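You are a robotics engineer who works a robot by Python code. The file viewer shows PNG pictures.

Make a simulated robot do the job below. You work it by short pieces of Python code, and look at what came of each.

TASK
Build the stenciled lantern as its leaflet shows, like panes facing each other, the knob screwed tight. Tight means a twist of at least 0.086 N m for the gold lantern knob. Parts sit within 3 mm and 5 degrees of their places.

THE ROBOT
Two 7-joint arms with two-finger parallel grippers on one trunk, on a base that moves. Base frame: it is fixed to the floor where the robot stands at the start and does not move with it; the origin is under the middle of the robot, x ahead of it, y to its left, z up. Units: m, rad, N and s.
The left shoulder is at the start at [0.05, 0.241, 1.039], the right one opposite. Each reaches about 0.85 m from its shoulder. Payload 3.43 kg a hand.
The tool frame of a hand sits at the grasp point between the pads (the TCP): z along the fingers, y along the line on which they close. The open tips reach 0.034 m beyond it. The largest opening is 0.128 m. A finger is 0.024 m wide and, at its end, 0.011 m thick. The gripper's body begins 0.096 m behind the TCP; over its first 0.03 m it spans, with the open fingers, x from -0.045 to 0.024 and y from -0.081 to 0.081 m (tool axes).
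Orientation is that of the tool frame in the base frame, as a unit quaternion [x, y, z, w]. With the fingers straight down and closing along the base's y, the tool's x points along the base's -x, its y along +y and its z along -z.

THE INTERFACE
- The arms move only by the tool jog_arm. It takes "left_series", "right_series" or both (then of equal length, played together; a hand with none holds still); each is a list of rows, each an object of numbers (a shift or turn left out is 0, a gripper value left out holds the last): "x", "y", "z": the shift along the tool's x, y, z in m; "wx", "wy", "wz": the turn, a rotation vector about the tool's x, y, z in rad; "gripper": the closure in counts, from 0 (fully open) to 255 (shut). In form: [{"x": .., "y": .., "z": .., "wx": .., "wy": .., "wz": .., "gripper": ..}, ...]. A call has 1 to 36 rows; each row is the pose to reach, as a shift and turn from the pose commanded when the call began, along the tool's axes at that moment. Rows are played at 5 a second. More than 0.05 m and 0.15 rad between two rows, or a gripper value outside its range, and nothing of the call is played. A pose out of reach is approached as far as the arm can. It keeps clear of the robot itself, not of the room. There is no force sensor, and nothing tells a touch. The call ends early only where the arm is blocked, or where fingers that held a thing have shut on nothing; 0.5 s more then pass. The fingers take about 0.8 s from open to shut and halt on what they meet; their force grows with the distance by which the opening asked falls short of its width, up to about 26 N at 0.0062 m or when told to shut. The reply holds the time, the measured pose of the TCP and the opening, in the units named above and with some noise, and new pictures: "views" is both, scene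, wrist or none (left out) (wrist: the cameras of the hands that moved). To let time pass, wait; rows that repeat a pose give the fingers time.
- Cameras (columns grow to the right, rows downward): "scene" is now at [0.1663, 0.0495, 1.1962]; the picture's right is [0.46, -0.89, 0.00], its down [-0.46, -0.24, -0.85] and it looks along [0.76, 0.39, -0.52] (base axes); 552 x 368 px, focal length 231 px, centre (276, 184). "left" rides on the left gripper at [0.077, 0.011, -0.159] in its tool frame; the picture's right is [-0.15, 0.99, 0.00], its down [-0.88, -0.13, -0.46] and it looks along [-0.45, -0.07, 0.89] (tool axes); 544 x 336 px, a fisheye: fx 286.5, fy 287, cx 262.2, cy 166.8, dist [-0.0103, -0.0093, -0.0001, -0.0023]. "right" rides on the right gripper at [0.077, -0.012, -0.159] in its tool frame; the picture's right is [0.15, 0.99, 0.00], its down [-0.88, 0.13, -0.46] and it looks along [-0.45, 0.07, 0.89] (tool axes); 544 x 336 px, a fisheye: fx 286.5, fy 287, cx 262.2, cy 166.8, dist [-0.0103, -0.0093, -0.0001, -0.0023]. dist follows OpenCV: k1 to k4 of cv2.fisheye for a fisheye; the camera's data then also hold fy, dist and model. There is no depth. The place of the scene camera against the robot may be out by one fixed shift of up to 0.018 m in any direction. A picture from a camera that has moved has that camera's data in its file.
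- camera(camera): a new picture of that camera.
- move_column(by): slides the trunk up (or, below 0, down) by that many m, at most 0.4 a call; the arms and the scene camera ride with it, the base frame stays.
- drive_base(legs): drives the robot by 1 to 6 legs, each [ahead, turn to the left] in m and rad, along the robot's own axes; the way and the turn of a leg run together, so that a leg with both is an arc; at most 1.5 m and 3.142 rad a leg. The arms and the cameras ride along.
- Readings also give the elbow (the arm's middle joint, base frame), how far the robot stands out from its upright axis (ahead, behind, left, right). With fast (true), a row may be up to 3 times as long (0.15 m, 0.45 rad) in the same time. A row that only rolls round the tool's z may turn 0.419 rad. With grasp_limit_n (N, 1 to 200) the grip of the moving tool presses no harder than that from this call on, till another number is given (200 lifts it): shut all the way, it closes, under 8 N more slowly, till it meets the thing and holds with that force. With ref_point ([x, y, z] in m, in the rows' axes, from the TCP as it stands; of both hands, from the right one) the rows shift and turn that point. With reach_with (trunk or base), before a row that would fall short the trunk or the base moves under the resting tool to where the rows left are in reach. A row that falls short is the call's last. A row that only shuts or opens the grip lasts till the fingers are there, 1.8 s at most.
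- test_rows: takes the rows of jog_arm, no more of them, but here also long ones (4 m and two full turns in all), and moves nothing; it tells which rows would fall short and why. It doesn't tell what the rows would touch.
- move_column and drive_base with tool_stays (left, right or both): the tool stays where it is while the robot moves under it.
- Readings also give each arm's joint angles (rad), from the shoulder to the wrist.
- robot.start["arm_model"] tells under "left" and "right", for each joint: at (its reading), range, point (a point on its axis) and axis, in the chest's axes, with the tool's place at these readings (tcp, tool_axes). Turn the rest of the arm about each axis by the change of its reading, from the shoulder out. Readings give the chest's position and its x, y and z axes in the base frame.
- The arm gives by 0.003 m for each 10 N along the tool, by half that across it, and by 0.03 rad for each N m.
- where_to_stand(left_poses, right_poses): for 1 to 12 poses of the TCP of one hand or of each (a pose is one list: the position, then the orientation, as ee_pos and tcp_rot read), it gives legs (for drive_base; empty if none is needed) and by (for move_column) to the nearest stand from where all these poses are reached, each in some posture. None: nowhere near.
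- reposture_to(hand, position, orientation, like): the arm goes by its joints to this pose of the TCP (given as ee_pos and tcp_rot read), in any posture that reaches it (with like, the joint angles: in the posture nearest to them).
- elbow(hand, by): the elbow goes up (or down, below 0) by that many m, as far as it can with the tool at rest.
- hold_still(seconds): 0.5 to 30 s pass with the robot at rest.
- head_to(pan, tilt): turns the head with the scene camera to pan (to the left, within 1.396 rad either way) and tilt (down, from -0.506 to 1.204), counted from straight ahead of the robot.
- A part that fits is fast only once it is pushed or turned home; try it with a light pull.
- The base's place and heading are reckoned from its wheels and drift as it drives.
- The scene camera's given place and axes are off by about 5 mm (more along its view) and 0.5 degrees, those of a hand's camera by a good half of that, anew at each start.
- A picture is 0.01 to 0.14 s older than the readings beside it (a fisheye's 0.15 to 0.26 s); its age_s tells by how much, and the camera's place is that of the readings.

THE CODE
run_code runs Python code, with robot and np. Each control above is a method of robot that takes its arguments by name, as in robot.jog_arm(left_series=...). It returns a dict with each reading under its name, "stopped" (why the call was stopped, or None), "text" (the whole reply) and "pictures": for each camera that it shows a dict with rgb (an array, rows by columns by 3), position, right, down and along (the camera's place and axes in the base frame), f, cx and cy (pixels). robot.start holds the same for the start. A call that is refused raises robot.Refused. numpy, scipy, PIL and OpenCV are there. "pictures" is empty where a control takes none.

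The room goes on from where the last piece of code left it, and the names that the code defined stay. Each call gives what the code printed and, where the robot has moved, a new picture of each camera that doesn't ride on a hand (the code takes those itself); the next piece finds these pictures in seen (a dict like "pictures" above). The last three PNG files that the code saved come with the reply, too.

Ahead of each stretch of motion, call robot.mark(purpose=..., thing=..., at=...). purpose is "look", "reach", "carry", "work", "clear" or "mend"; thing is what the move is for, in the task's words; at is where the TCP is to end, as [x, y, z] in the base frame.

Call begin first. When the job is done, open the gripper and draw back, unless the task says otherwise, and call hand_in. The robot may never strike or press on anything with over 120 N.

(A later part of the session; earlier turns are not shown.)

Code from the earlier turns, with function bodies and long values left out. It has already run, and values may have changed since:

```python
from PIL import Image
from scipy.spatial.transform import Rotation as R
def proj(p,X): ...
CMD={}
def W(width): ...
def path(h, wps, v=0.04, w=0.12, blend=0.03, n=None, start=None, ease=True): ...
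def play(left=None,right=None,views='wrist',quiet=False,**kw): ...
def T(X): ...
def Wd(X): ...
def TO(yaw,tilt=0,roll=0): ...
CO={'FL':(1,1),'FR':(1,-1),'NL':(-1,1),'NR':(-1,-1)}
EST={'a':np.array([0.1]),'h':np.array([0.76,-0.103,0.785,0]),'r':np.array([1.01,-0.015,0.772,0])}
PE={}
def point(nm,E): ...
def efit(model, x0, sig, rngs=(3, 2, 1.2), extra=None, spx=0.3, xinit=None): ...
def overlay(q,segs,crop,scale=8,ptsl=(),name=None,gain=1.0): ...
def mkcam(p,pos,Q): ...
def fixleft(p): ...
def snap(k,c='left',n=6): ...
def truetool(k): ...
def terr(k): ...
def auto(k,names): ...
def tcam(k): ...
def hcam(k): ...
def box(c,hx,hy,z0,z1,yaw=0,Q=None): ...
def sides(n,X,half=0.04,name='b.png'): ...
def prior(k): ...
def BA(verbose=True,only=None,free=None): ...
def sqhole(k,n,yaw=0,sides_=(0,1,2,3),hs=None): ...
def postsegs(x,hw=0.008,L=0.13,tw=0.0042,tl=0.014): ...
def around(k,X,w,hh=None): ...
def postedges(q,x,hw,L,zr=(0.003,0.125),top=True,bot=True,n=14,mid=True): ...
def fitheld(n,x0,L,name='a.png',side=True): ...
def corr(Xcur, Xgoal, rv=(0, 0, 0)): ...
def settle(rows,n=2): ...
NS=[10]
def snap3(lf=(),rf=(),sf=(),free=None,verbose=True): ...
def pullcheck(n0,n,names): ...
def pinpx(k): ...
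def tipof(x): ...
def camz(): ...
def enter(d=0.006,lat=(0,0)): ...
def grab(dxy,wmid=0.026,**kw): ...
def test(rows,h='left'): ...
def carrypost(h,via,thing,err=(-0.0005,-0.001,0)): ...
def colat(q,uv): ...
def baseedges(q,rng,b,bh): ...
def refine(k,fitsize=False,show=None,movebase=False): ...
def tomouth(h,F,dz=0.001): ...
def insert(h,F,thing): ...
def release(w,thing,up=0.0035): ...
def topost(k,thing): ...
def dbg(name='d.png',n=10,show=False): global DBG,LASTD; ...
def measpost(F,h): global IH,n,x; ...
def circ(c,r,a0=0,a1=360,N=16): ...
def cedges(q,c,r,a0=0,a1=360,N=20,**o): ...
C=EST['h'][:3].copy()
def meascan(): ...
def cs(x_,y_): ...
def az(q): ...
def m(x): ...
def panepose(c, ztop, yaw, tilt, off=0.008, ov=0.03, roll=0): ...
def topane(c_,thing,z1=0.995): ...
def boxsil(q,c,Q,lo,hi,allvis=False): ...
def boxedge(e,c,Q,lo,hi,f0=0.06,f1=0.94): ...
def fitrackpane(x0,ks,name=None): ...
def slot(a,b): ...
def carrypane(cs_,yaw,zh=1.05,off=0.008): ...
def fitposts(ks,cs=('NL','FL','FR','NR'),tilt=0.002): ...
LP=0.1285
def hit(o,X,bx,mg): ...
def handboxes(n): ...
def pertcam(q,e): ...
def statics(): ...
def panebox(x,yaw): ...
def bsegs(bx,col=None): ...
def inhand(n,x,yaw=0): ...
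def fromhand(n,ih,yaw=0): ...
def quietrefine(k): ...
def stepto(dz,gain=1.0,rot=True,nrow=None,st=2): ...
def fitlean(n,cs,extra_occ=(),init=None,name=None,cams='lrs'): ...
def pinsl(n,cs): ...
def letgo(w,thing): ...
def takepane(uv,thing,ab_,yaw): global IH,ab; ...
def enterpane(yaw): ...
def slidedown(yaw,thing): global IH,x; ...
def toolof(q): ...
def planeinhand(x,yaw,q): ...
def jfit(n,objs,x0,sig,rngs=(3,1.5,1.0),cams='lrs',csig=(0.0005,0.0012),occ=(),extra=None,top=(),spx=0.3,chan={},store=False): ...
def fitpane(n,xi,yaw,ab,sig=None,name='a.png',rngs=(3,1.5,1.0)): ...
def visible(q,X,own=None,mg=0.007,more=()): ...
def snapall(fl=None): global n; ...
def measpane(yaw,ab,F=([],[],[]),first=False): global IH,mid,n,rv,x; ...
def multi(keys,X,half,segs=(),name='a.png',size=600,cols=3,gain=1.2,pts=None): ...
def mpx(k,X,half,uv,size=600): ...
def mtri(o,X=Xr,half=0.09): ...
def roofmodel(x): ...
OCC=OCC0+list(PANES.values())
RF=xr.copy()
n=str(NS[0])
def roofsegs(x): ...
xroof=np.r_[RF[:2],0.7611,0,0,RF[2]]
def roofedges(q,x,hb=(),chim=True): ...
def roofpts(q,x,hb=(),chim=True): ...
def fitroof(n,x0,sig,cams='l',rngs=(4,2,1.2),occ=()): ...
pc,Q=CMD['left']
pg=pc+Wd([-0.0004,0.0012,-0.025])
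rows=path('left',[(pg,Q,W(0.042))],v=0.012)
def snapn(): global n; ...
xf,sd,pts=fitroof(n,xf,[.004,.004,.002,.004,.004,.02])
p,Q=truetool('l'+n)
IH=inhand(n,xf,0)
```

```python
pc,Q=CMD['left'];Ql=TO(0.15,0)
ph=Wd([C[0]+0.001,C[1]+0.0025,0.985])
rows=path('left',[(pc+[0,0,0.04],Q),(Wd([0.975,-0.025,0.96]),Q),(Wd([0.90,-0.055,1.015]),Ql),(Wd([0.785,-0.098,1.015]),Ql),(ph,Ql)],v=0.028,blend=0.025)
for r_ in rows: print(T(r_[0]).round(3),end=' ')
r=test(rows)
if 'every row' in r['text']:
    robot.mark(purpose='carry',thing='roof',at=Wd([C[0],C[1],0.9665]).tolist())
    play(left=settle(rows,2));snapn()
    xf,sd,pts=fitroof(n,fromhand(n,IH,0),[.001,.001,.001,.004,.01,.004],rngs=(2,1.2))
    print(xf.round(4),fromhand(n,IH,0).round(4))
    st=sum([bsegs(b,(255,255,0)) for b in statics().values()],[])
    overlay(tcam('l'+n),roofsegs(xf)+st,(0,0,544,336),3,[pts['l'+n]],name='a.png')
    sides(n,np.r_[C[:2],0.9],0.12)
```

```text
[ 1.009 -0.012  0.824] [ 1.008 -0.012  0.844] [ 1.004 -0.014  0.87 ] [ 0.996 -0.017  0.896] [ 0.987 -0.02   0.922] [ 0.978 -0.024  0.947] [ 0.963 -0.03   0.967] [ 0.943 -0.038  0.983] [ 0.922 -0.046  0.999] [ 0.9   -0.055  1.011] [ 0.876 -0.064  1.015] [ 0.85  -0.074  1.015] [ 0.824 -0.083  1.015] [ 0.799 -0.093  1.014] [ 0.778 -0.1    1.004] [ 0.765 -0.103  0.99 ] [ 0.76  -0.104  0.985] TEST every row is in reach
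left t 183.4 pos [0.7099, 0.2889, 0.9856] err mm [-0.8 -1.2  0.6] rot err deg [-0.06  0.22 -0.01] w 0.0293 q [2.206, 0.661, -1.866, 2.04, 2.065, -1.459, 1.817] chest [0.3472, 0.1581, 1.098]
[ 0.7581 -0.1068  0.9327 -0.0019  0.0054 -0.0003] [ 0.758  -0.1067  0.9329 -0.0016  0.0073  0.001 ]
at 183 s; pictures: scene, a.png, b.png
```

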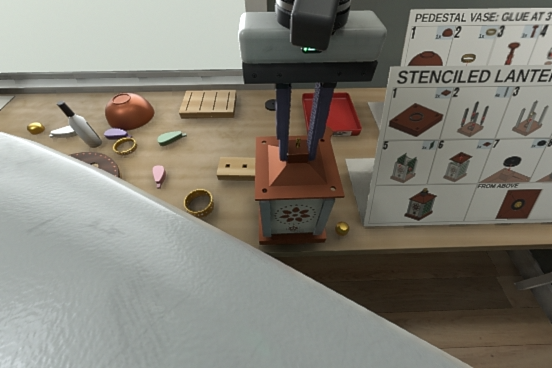

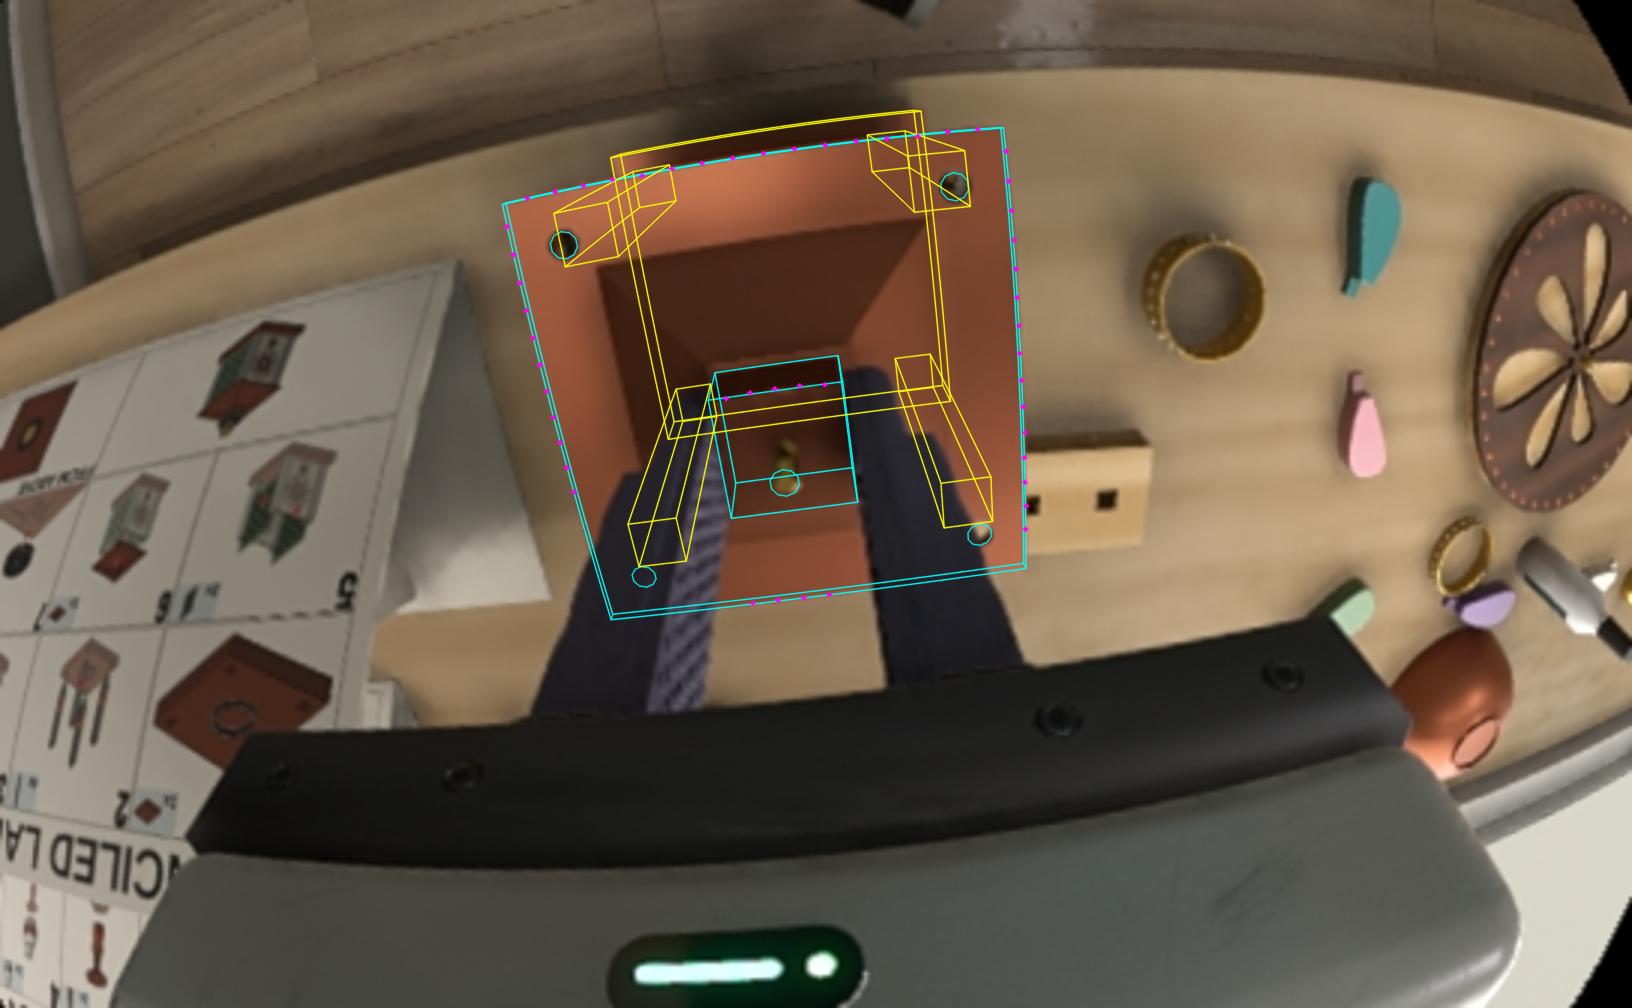

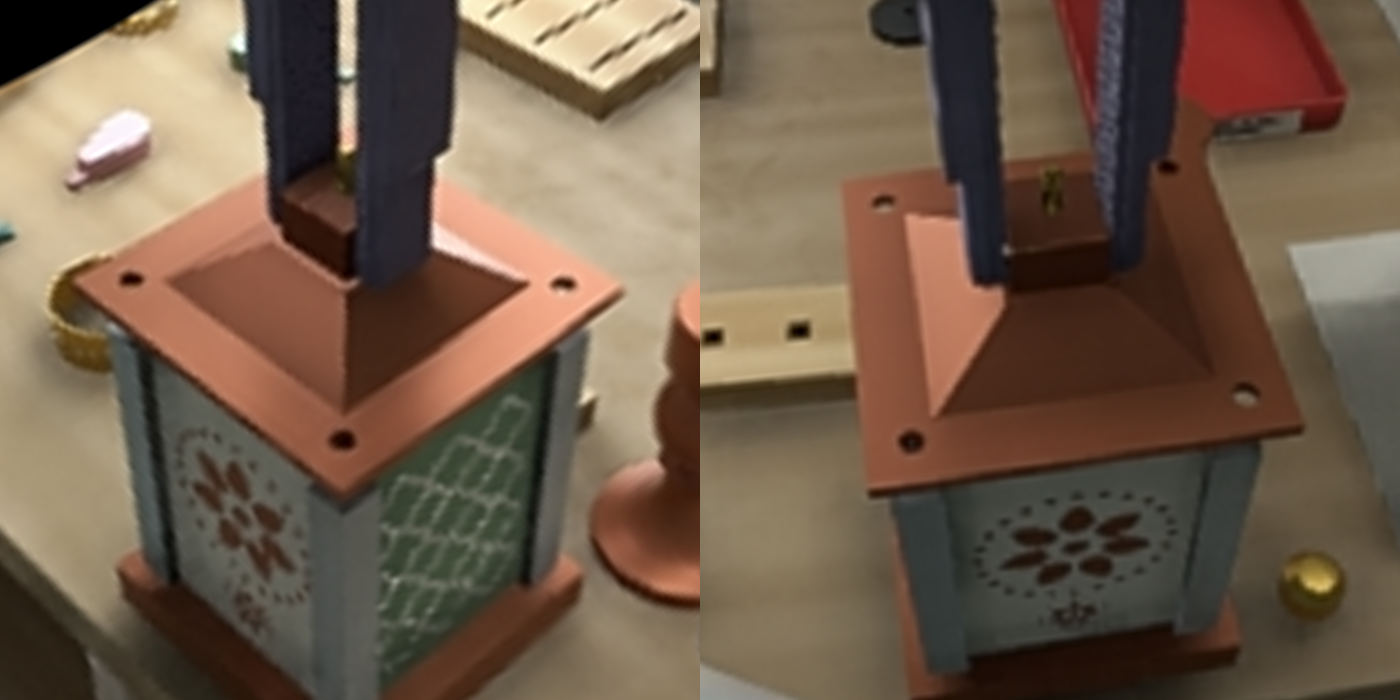

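```python
TOPC=np.r_[C[0]-0.00015,C[1]+0.00055,C[2]+LP]
def roofbox(x): return (np.array(x[:3]),R.from_rotvec(x[3:6]),[-.064,-.064,-.003],[.064,.064,0])
def chimbox(x): return (np.array(x[:3]),R.from_rotvec(x[3:6]),[-.015,-.015,.0176],[.015,.015,.0366])
def pyrbox(x): return (np.array(x[:3]),R.from_rotvec(x[3:6]),[-.028,-.028,.002],[.028,.028,.012])
def measroof(x0,name='a.png',rngs=(2.5,1.5,1,1),occ=()):
    def objs(x):
        O=statics();O['roof']=roofbox(x);return O
    x,sd,Q_,M=jfit(n,objs,x0,[.003,.003,.003,.004,.004,.01],rngs=rngs,cams='rs',occ=OCC+[chimbox(x0),pyrbox(x0)]+list(occ),top=('_base',),store=True)
    print('roof-target mm',((x[:3]-TOPC-[0,0,.003])*1e3).round(2),'deg',np.degrees(x[3:]-[0,0,0.0015]).round(2),'sd',(sd*1e3).round(2))
    ims=[]
    for c in 'rs':
        q=Q_[c];u=proj(q,C+[0,0,.095])[0]
        ims.append(overlay(q,roofsegs(x),(u[0]//1-75,u[1]//1-75,u[0]//1+75,u[1]//1+75),6,[m[3] for m in M if m[0]==c],gain=1.2))
    Image.fromarray(np.hstack(ims)).save(name);return x
xR=measroof(xf)
```

```text
roof-target mm [-0.71 -0.85 20.26] deg [-0.61  0.91 -0.13] sd [0.19 0.13 0.27 2.55 2.15 1.92]
at 183 s; pictures: a.png
```

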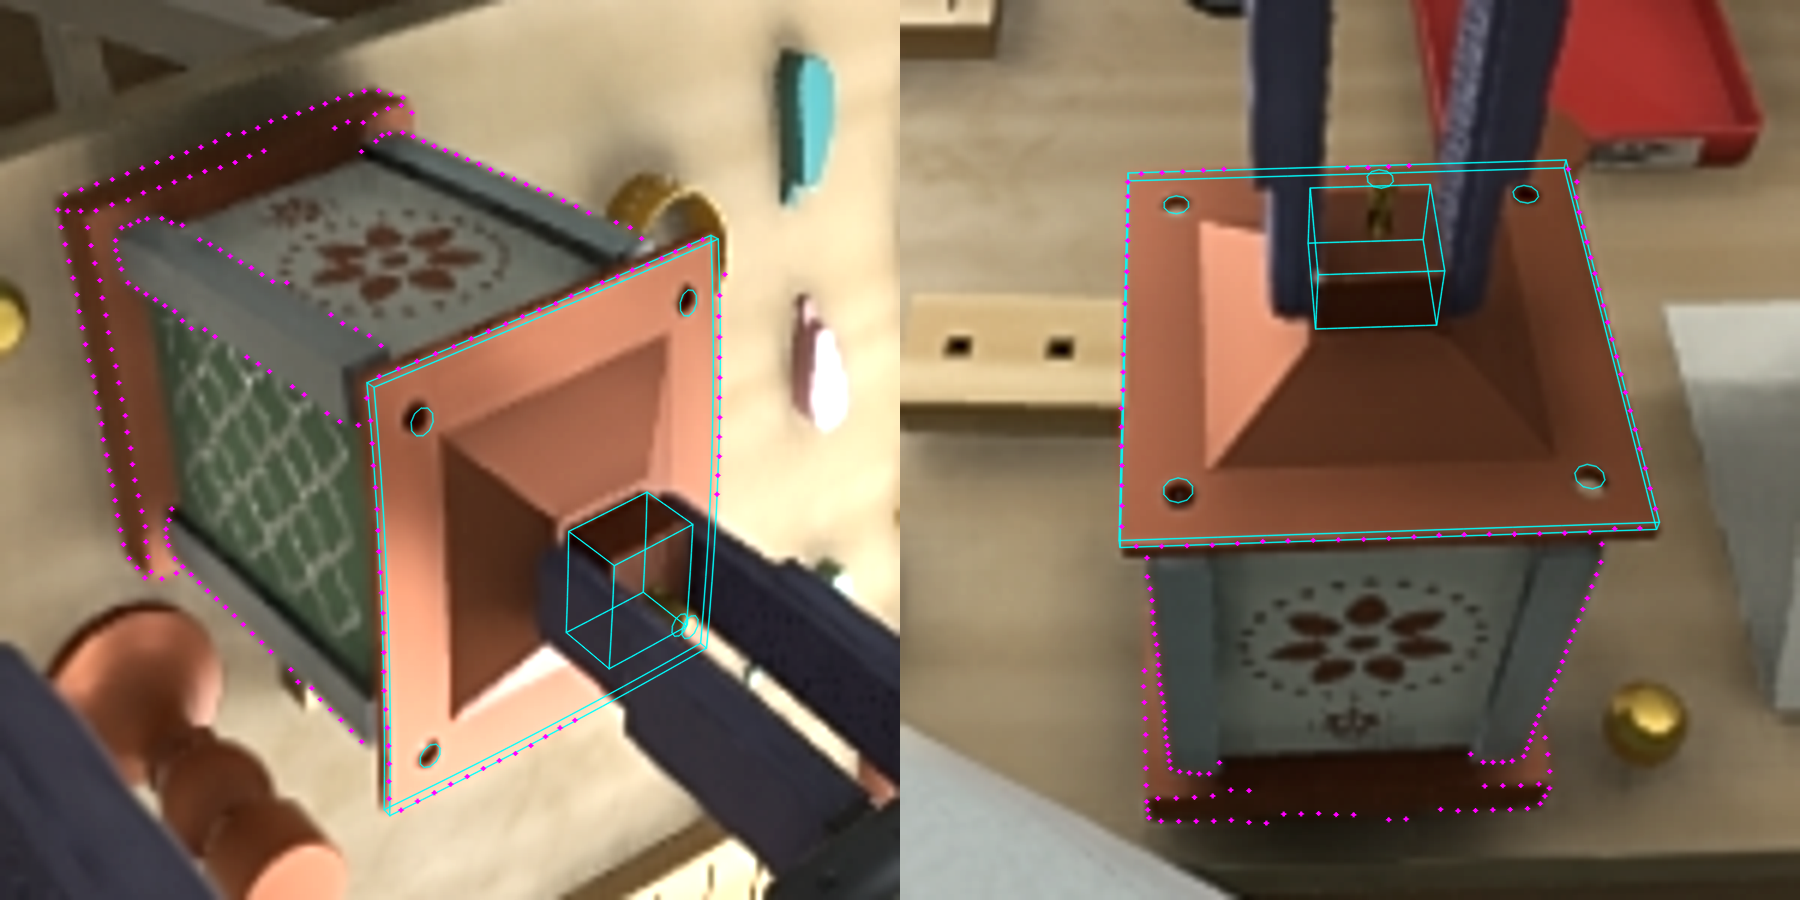

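```python
def roofbox(x): return (np.array(x[:3]),R.from_rotvec(x[3:6]),[-.0638,-.0638,-.0001],[.064,.064,0])
def flbox(x): return (np.array(x[:3]),R.from_rotvec(x[3:6]),[-.064,-.064,-.004],[.064,.064,-.003])
xR=measroof(xf,occ=[flbox(xf-[0,0,.001,0,0,0])]);print('hand cam',((xf[:3]-TOPC-[0,0,.003])*1e3).round(2))
```

```text
roof-target mm [-1.81 -1.49 19.89] deg [ 0.05 -0.    0.1 ] sd [0.18 0.13 0.27 2.3  1.96 1.85]
hand cam [-1.24 -0.42 20.55]
at 183 s; pictures: a.png
```

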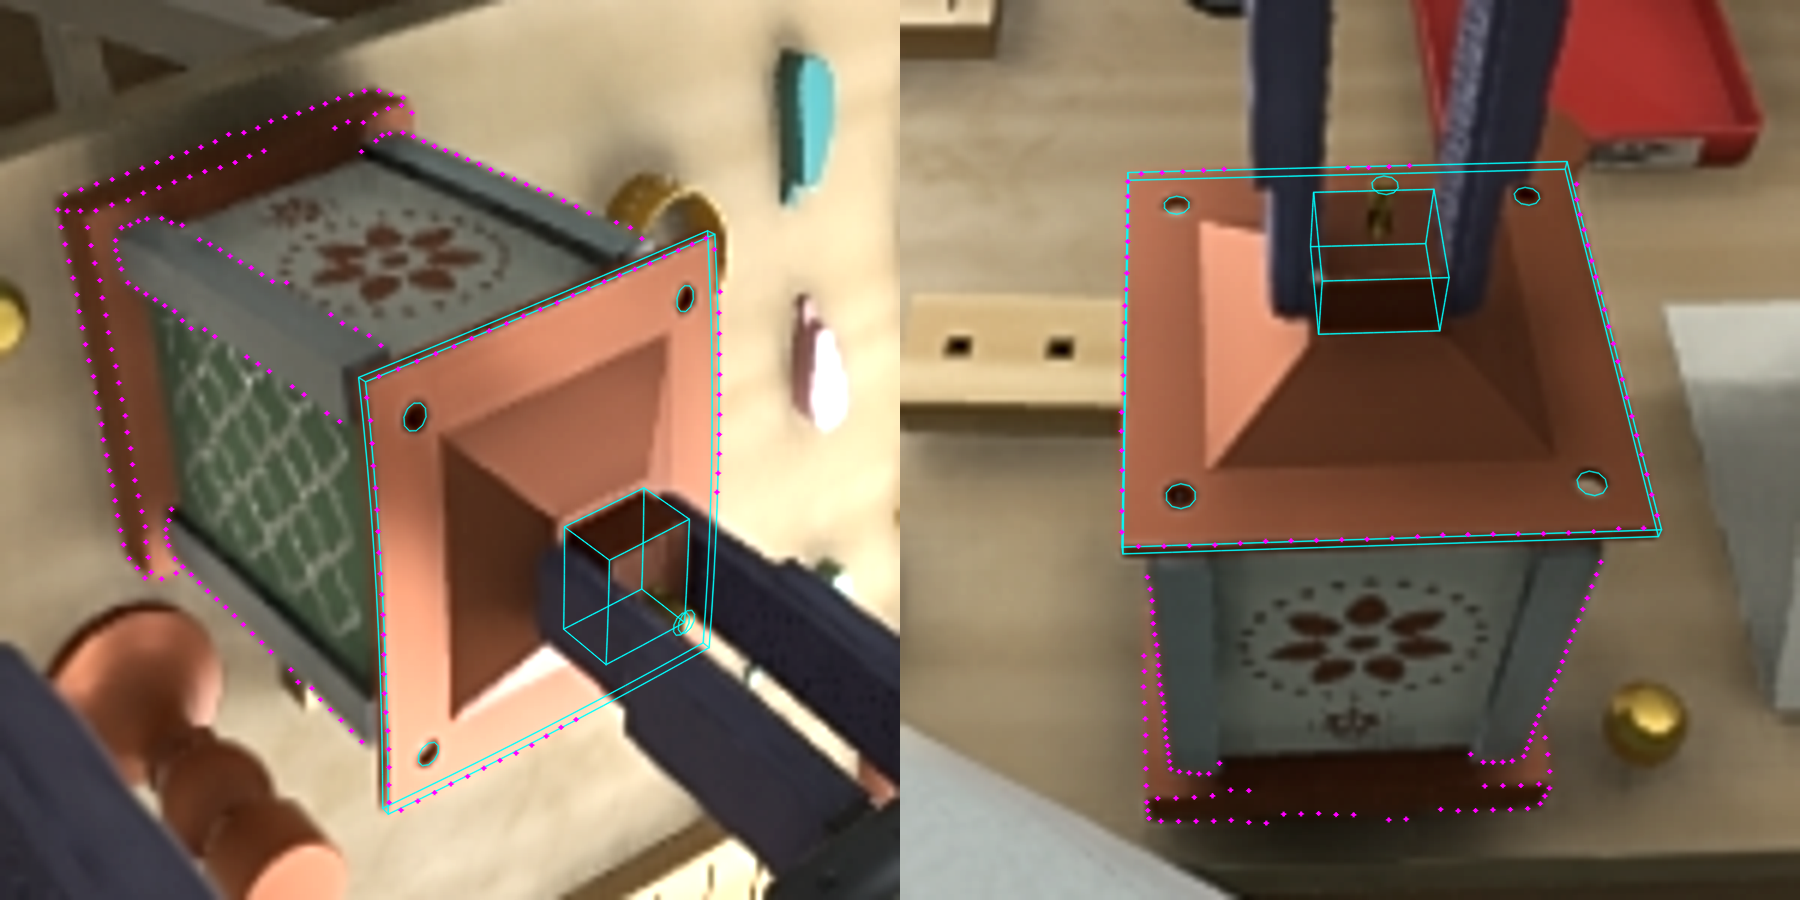

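```python
TG=TOPC+[0,0,0.003]
def pinsegs():
    o=[]
    for c_ in CO:
        b=point('h'+c_,EST)+[-.00015,.00055,LP];o+=[(a,b_,(255,0,255)) for a,b_ in circ(b,0.0033,N=10)]+[(b,b+[0,0,0.01],(255,0,0))]+[(a,b_,(255,255,0)) for a,b_ in box(b,.008,.008,0,0)]
    return o
def lookroof():
    global xf,xR
    snapn();xf,sd,pts=fitroof(n,fromhand(n,IH,0),[.001,.001,.001,.004,.01,.004],rngs=(2,1.2));print('slip',((xf-fromhand(n,IH,0))*1e3).round(1))
    print('hand cam',((xf[:3]-TG)*1e3).round(2),np.degrees(xf[3:]).round(2))
    x0=xf+[-.0005,-.0008,-.0005,0,0,0];xR=measroof(x0,occ=[flbox(x0-[0,0,.001,0,0,0])])
    q=tcam('l'+n);ims=[];Q=R.from_rotvec(xf[3:])
    for a,b in((-.05,-.05),(-.05,.05),(.05,.05)):
        ims.append(overlay(q,[],around('l'+n,xf[:3]+Q.apply([a,b,0]),14),20,gain=2.0))
    Image.fromarray(np.hstack(ims)).save('b.png')
play(left=settle(path('left',[corr(xR[:3]+[0.0002,0.0002,0],TG+[0,0,0.011])],v=0.005),2));lookroof()
```

```text
left t 184.7 pos [0.7116, 0.2918, 0.9748] err mm [ 0.2 -0.2 -1.3] rot err deg [0.  0.  0.1] w 0.0293 q [2.189, 0.67, -1.878, 2.056, 2.04, -1.443, 1.82] chest [0.3472, 0.1581, 1.098]
slip [ 0.1 -0.  -0.1 -0.5 -1.4 -0.5]
hand cam [1.46 1.05 8.09] [-0.16  0.31  0.1 ]
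roof-target mm [-0.08  0.48  9.55] deg [0.01 0.12 0.11] sd [0.18 0.12 0.26 2.25 1.84 1.83]
at 185 s; pictures: scene, a.png, b.png
```

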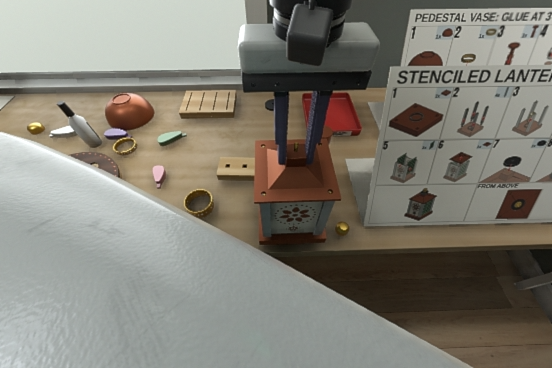

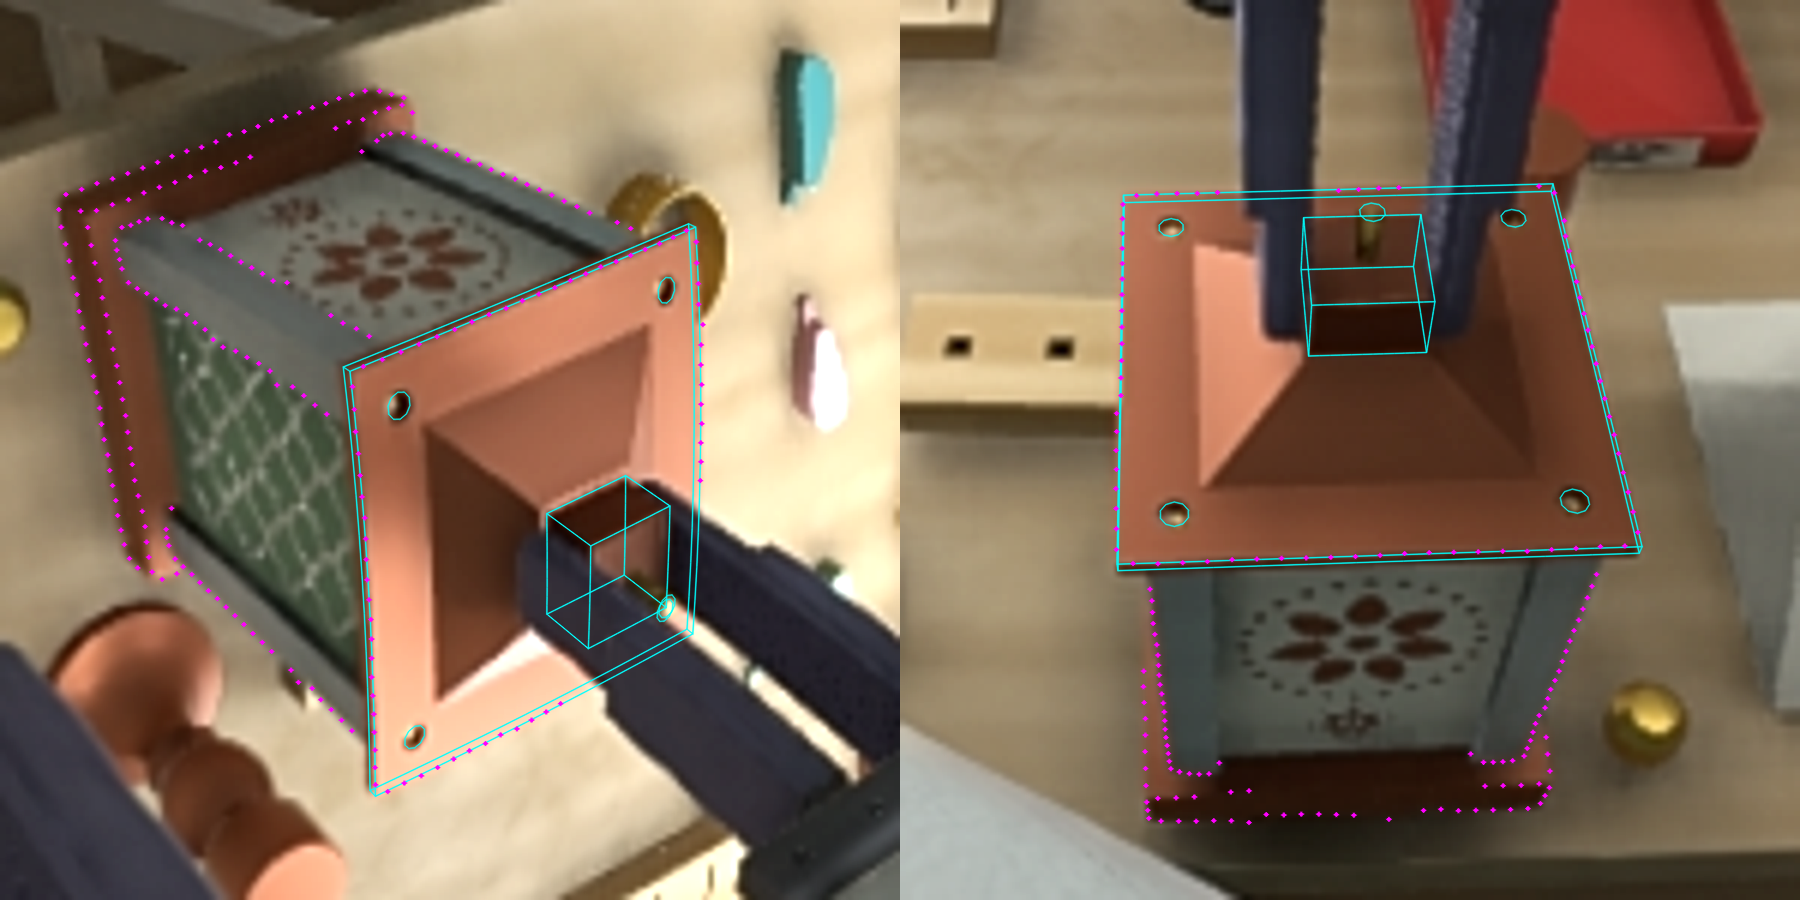

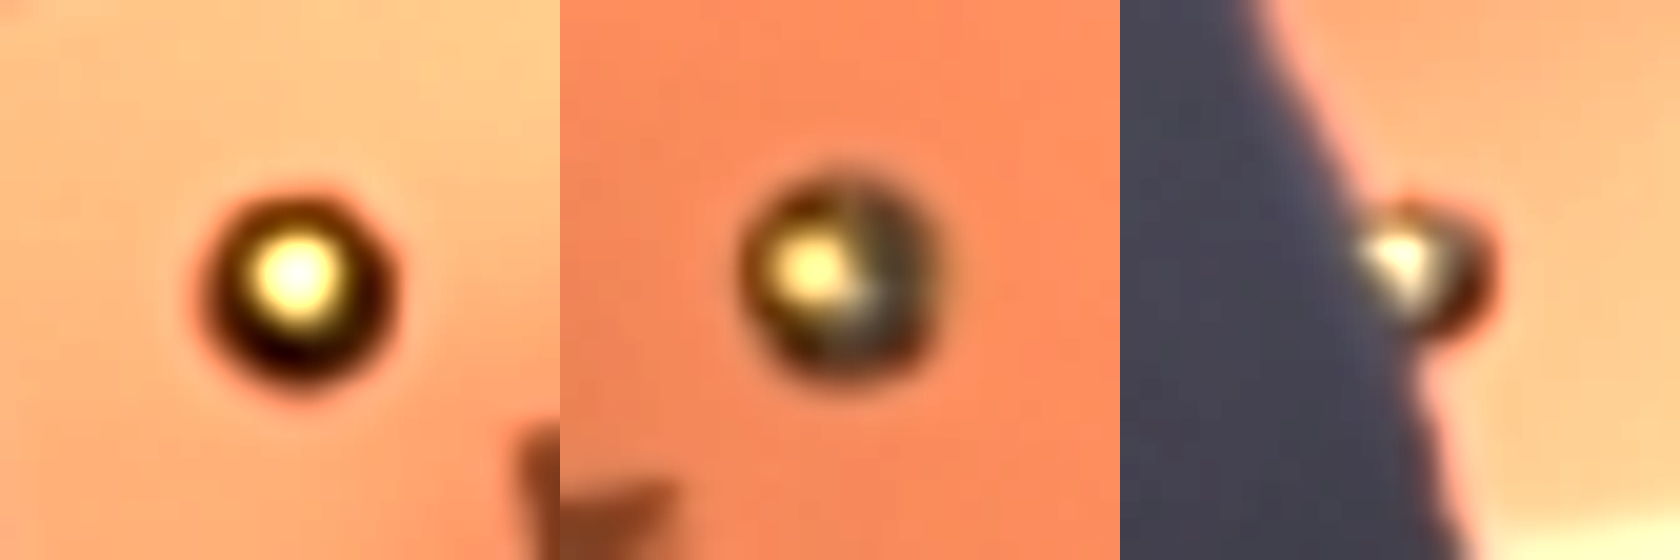

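```python
g=corr(xR[:3],TG-[0,0,0.0025]);robot.mark(purpose='work',thing='roof',at=g[0].tolist())
play(left=settle(path('left',[g],v=0.004),2));lookroof();print(T(CMD['left'][0]),T(truetool('l'+n)[0]))
```

```text
left t 186.4 pos [0.7119, 0.2898, 0.9691] err mm [ 0.2 -1.8  5. ] rot err deg [ 0.03 -0.11  0.21] w 0.0293 q [2.173, 0.667, -1.885, 2.061, 2.019, -1.429, 1.827] chest [0.3463, 0.1576, 1.0972]
slip [ 0.1 -0.  -0.1 -0.2 -2.1 -0.6]
hand cam [1.86 1.24 0.64] [-0.05  0.03  0.18]
roof-target mm [ 0.51 -0.35  2.33] deg [-0.05 -0.13  0.08] sd [0.18 0.13 0.27 2.25 1.98 1.84]
[ 0.7622 -0.1036  0.9641] [ 0.7605 -0.1049  0.9671]
at 186 s; pictures: scene, a.png, b.png
```

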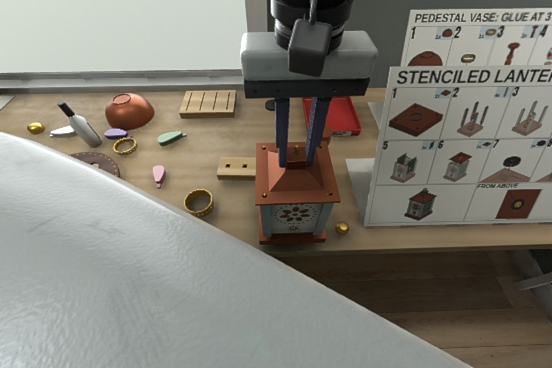

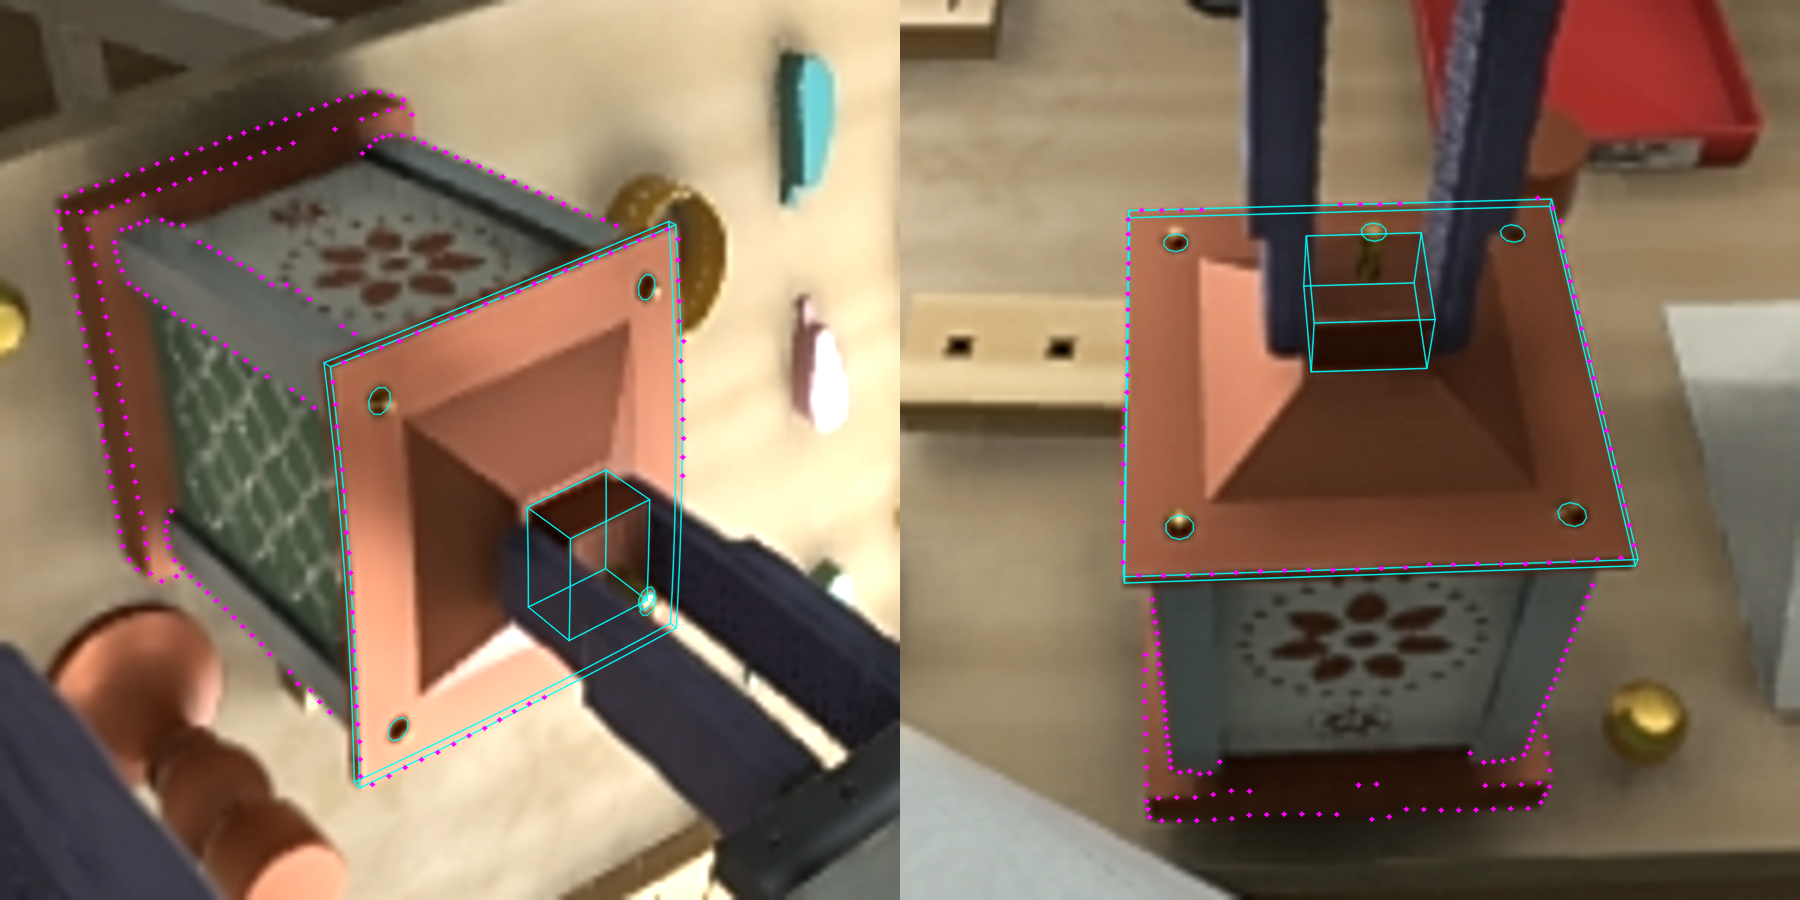

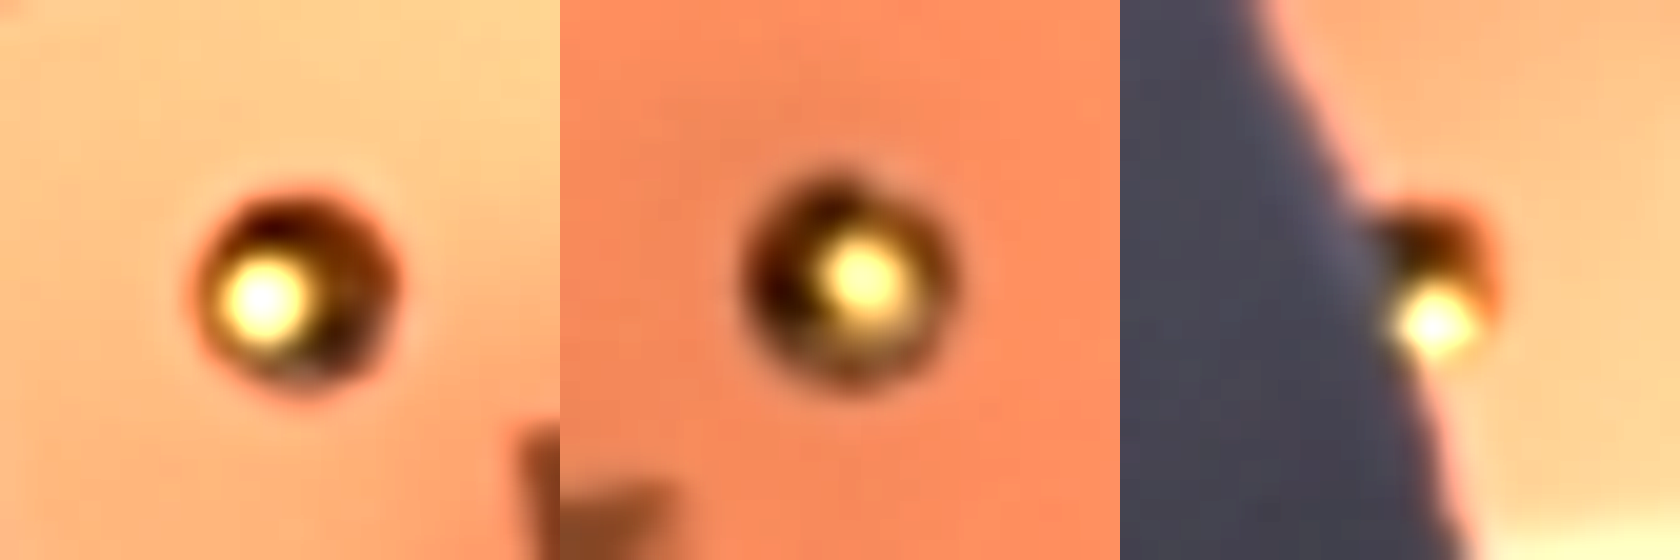

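```python
b=point('hNL',EST)+[-.00015,.00055,LP]
sg=[(a,b_,(255,255,0)) for a,b_ in box(b,.008,.008,0,0)]+[(a,b_,(255,0,0)) for a,b_ in circ(b+[0,0,.010],0.0012,N=8)]+[(a,b_,(0,255,255)) for a,b_ in circ(b+[0,0,.008],0.0012,N=8)]
multi(['l74','l67','r75','s75','l30','l24'],b+[0,0,.004],0.02,sg,gain=1.4)
b2=np.r_[C[:2]+[-.064,-.064],xR[2]]
multi(['r'+n,'s'+n,'r77','s77'],b2+[0.01,0.01,0.005],0.04,[],name='b.png',cols=2,gain=1.4)
```

```text
at 186 s; pictures: a.png, b.png
```

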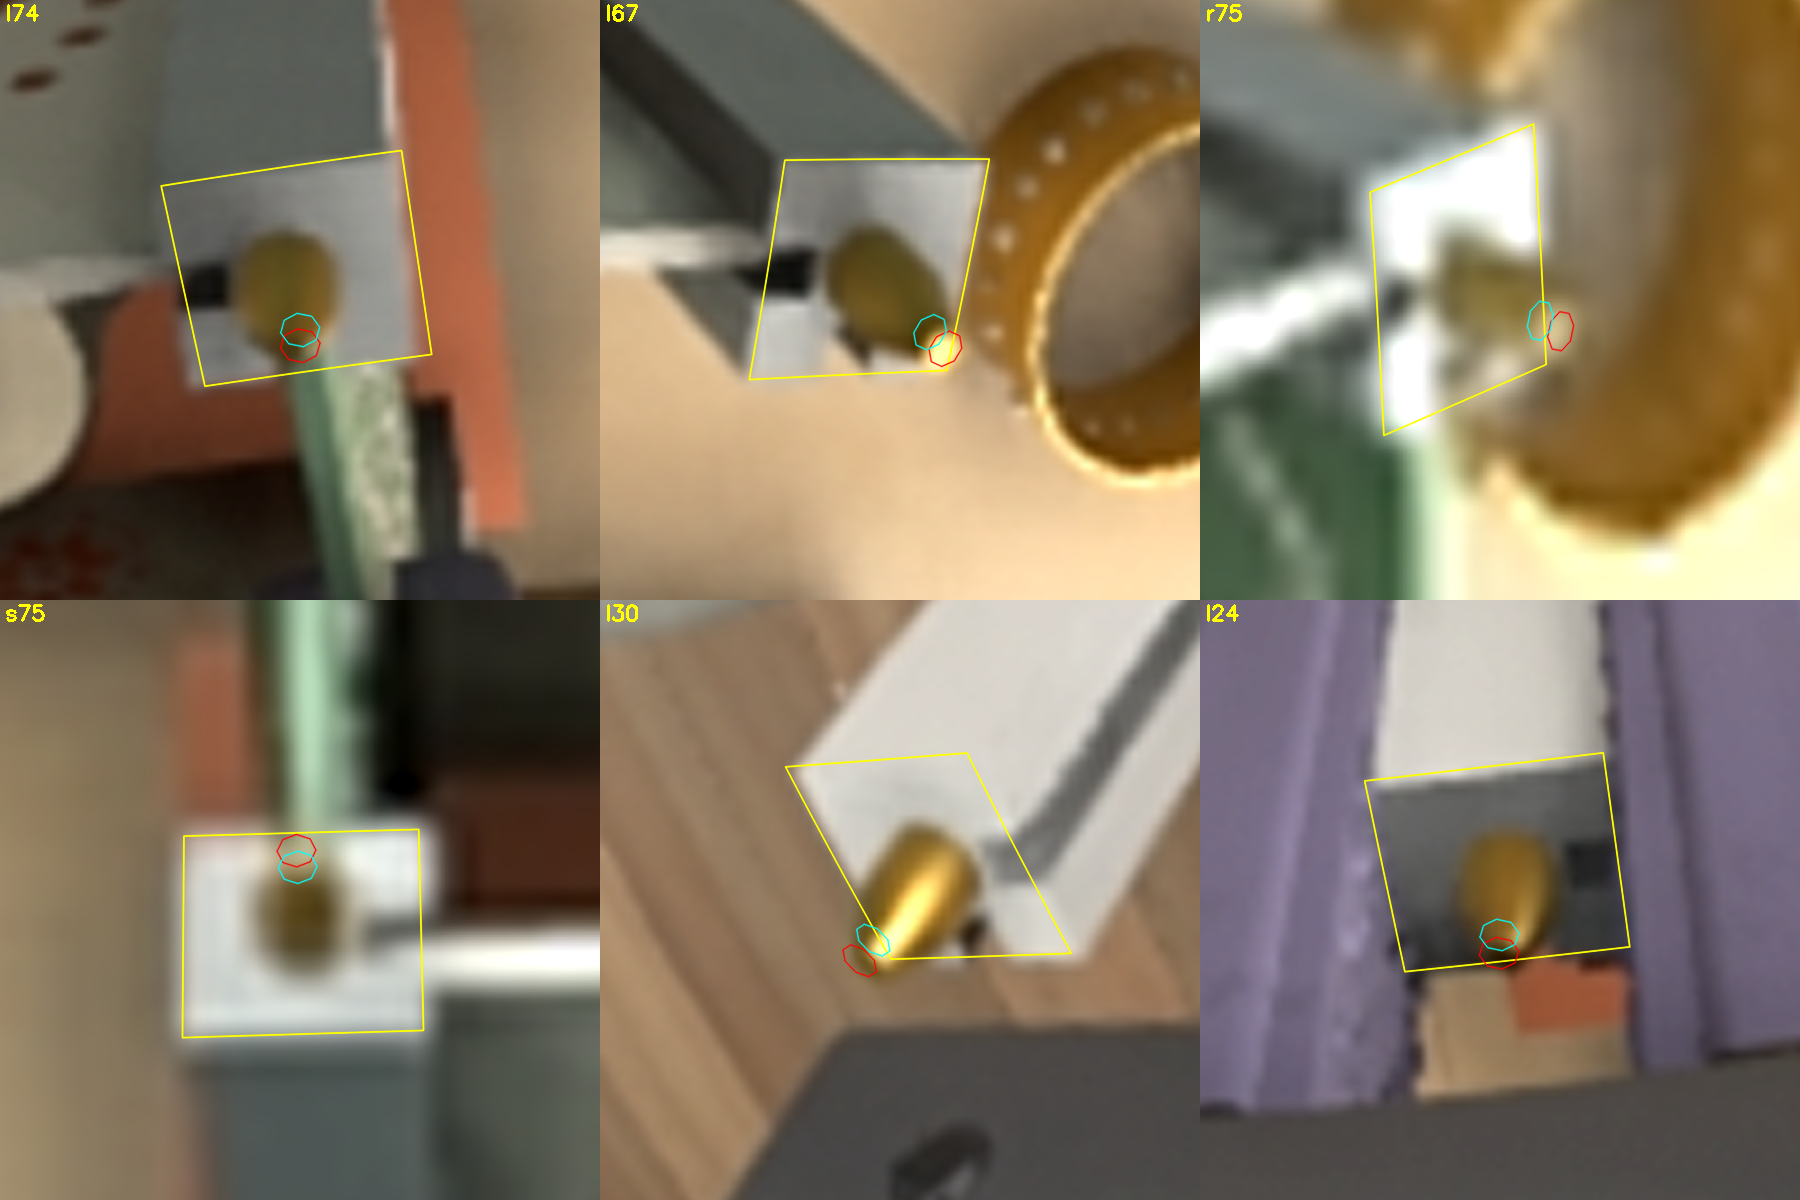

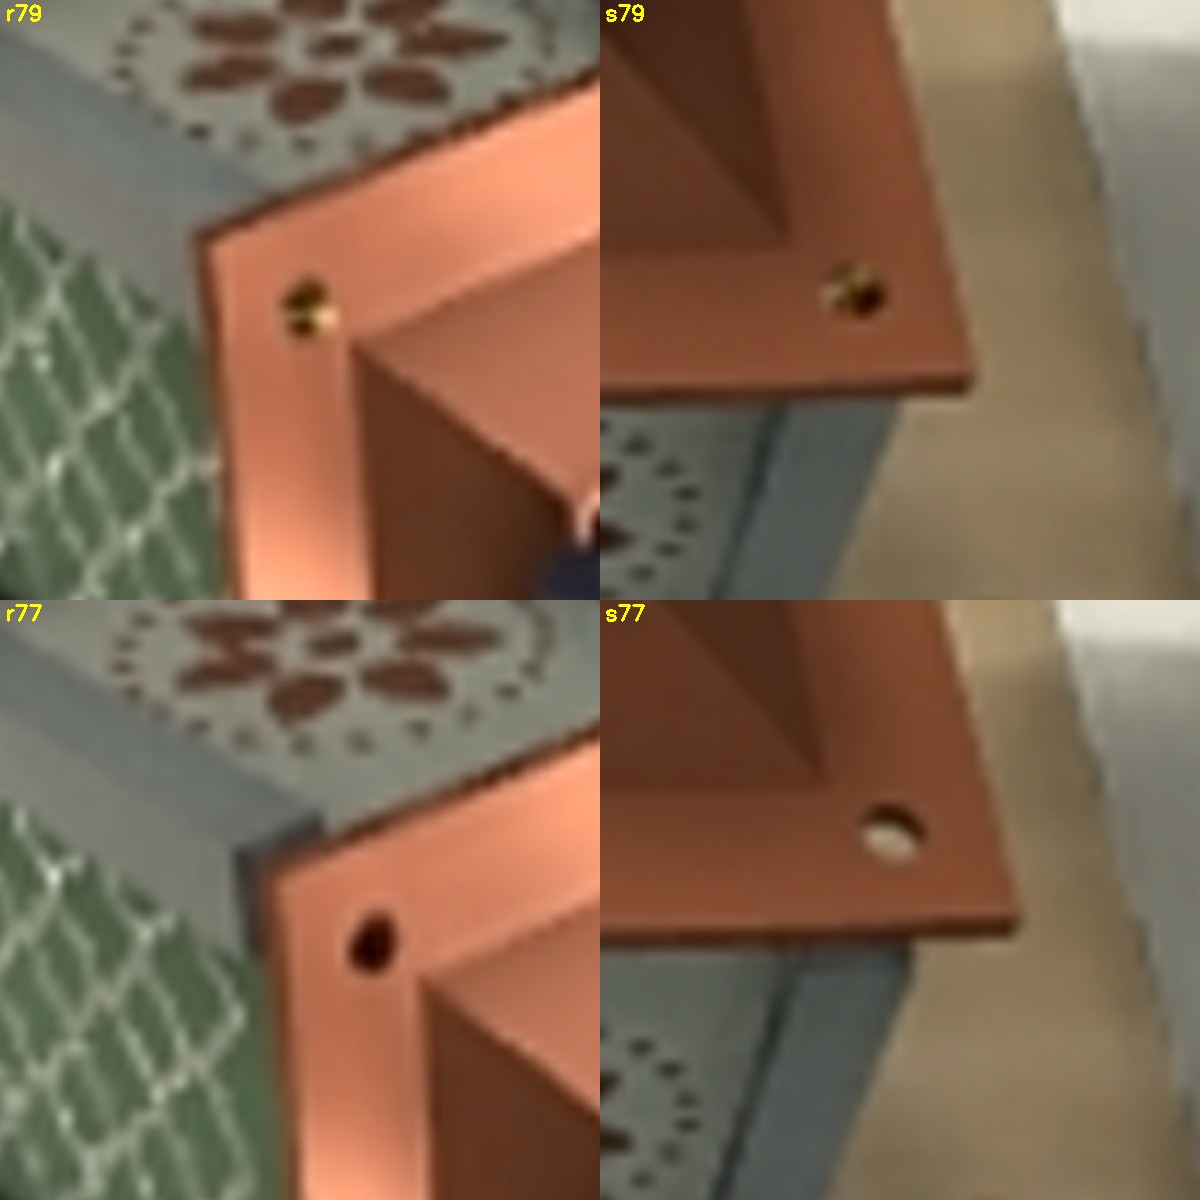

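```python
multi(['s75','s78','s79','r75','r78','r79'],np.r_[C[0]-.05,C[1],0.85],0.075,[],gain=1.5)
# flange band profile
from scipy.ndimage import map_coordinates
def prof(k,A,B,dirv,ds):
    q=tcam(k);o=[]
    for d in ds:
        uv=proj(q,np.linspace(A,B,60)+d*np.array(dirv))-0.5;o.append([map_coordinates(q['rgb'][...,c].astype(float),[uv[:,1],uv[:,0]],order=3).mean() for c in range(3)])
    return np.array(o)
ds=np.arange(-0.012,0.0061,0.001)
for k,A,B in(('r79',[-.064,-.03,0],[-.064,.03,0]),('r79',[-.03,-.064,0],[.03,-.064,0]),('s79',[-.064,-.03,0],[-.064,.03,0])):
    print(k,prof(k,xR[:3]+A,xR[:3]+B,[0,0,1],ds).mean(1).round())
for k in('l20','l24','l74','l67'):
    c0=np.r_[RF[:2],.7611];Q=R.from_euler('z',RF[2]);print(k,prof(k,c0+Q.apply([-.064,0.02,0]),c0+Q.apply([-.064,.055,0]),[0,0,1],ds).mean(1).round())
print(ds*1e3)
```

```text
r79 [ 73.  74.  75.  74.  72.  67.  60.  52.  46.  45.  53.  70.  91. 110.
 123. 130. 131. 129. 128.]
r79 [ 60.  58.  58.  59.  62.  64.  63.  61.  58.  61.  70.  87. 108. 129.
 144. 153. 157. 156. 155.]
s79 [62. 63. 63. 65. 65. 63. 56. 46. 36. 30. 31. 39. 52. 64. 71. 73. 71. 68.
 67.]
l20 [109. 105. 102. 100.  99.  98.  89.  71.  50.  36.  37.  56.  85. 113.
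 127. 128. 126. 125. 125.]
l24 [107. 104. 101.  98.  97.  95.  85.  64.  43.  32.  38.  61.  95. 123.
 131. 130. 128. 128. 129.]
l74 [164. 158. 145. 127. 108.  92.  76.  59.  42.  36.  48.  75. 109. 136.
 153. 158. 158. 157. 157.]
l67 [91. 90. 87. 82. 77. 72. 68. 65. 63. 63. 67. 73. 80. 86. 89. 90. 90. 90.
 90.]
[-12. -11. -10.  -9.  -8.  -7.  -6.  -5.  -4.  -3.  -2.  -1.   0.   1.
   2.   3.   4.   5.   6.]
at 186 s; pictures: a.png
```

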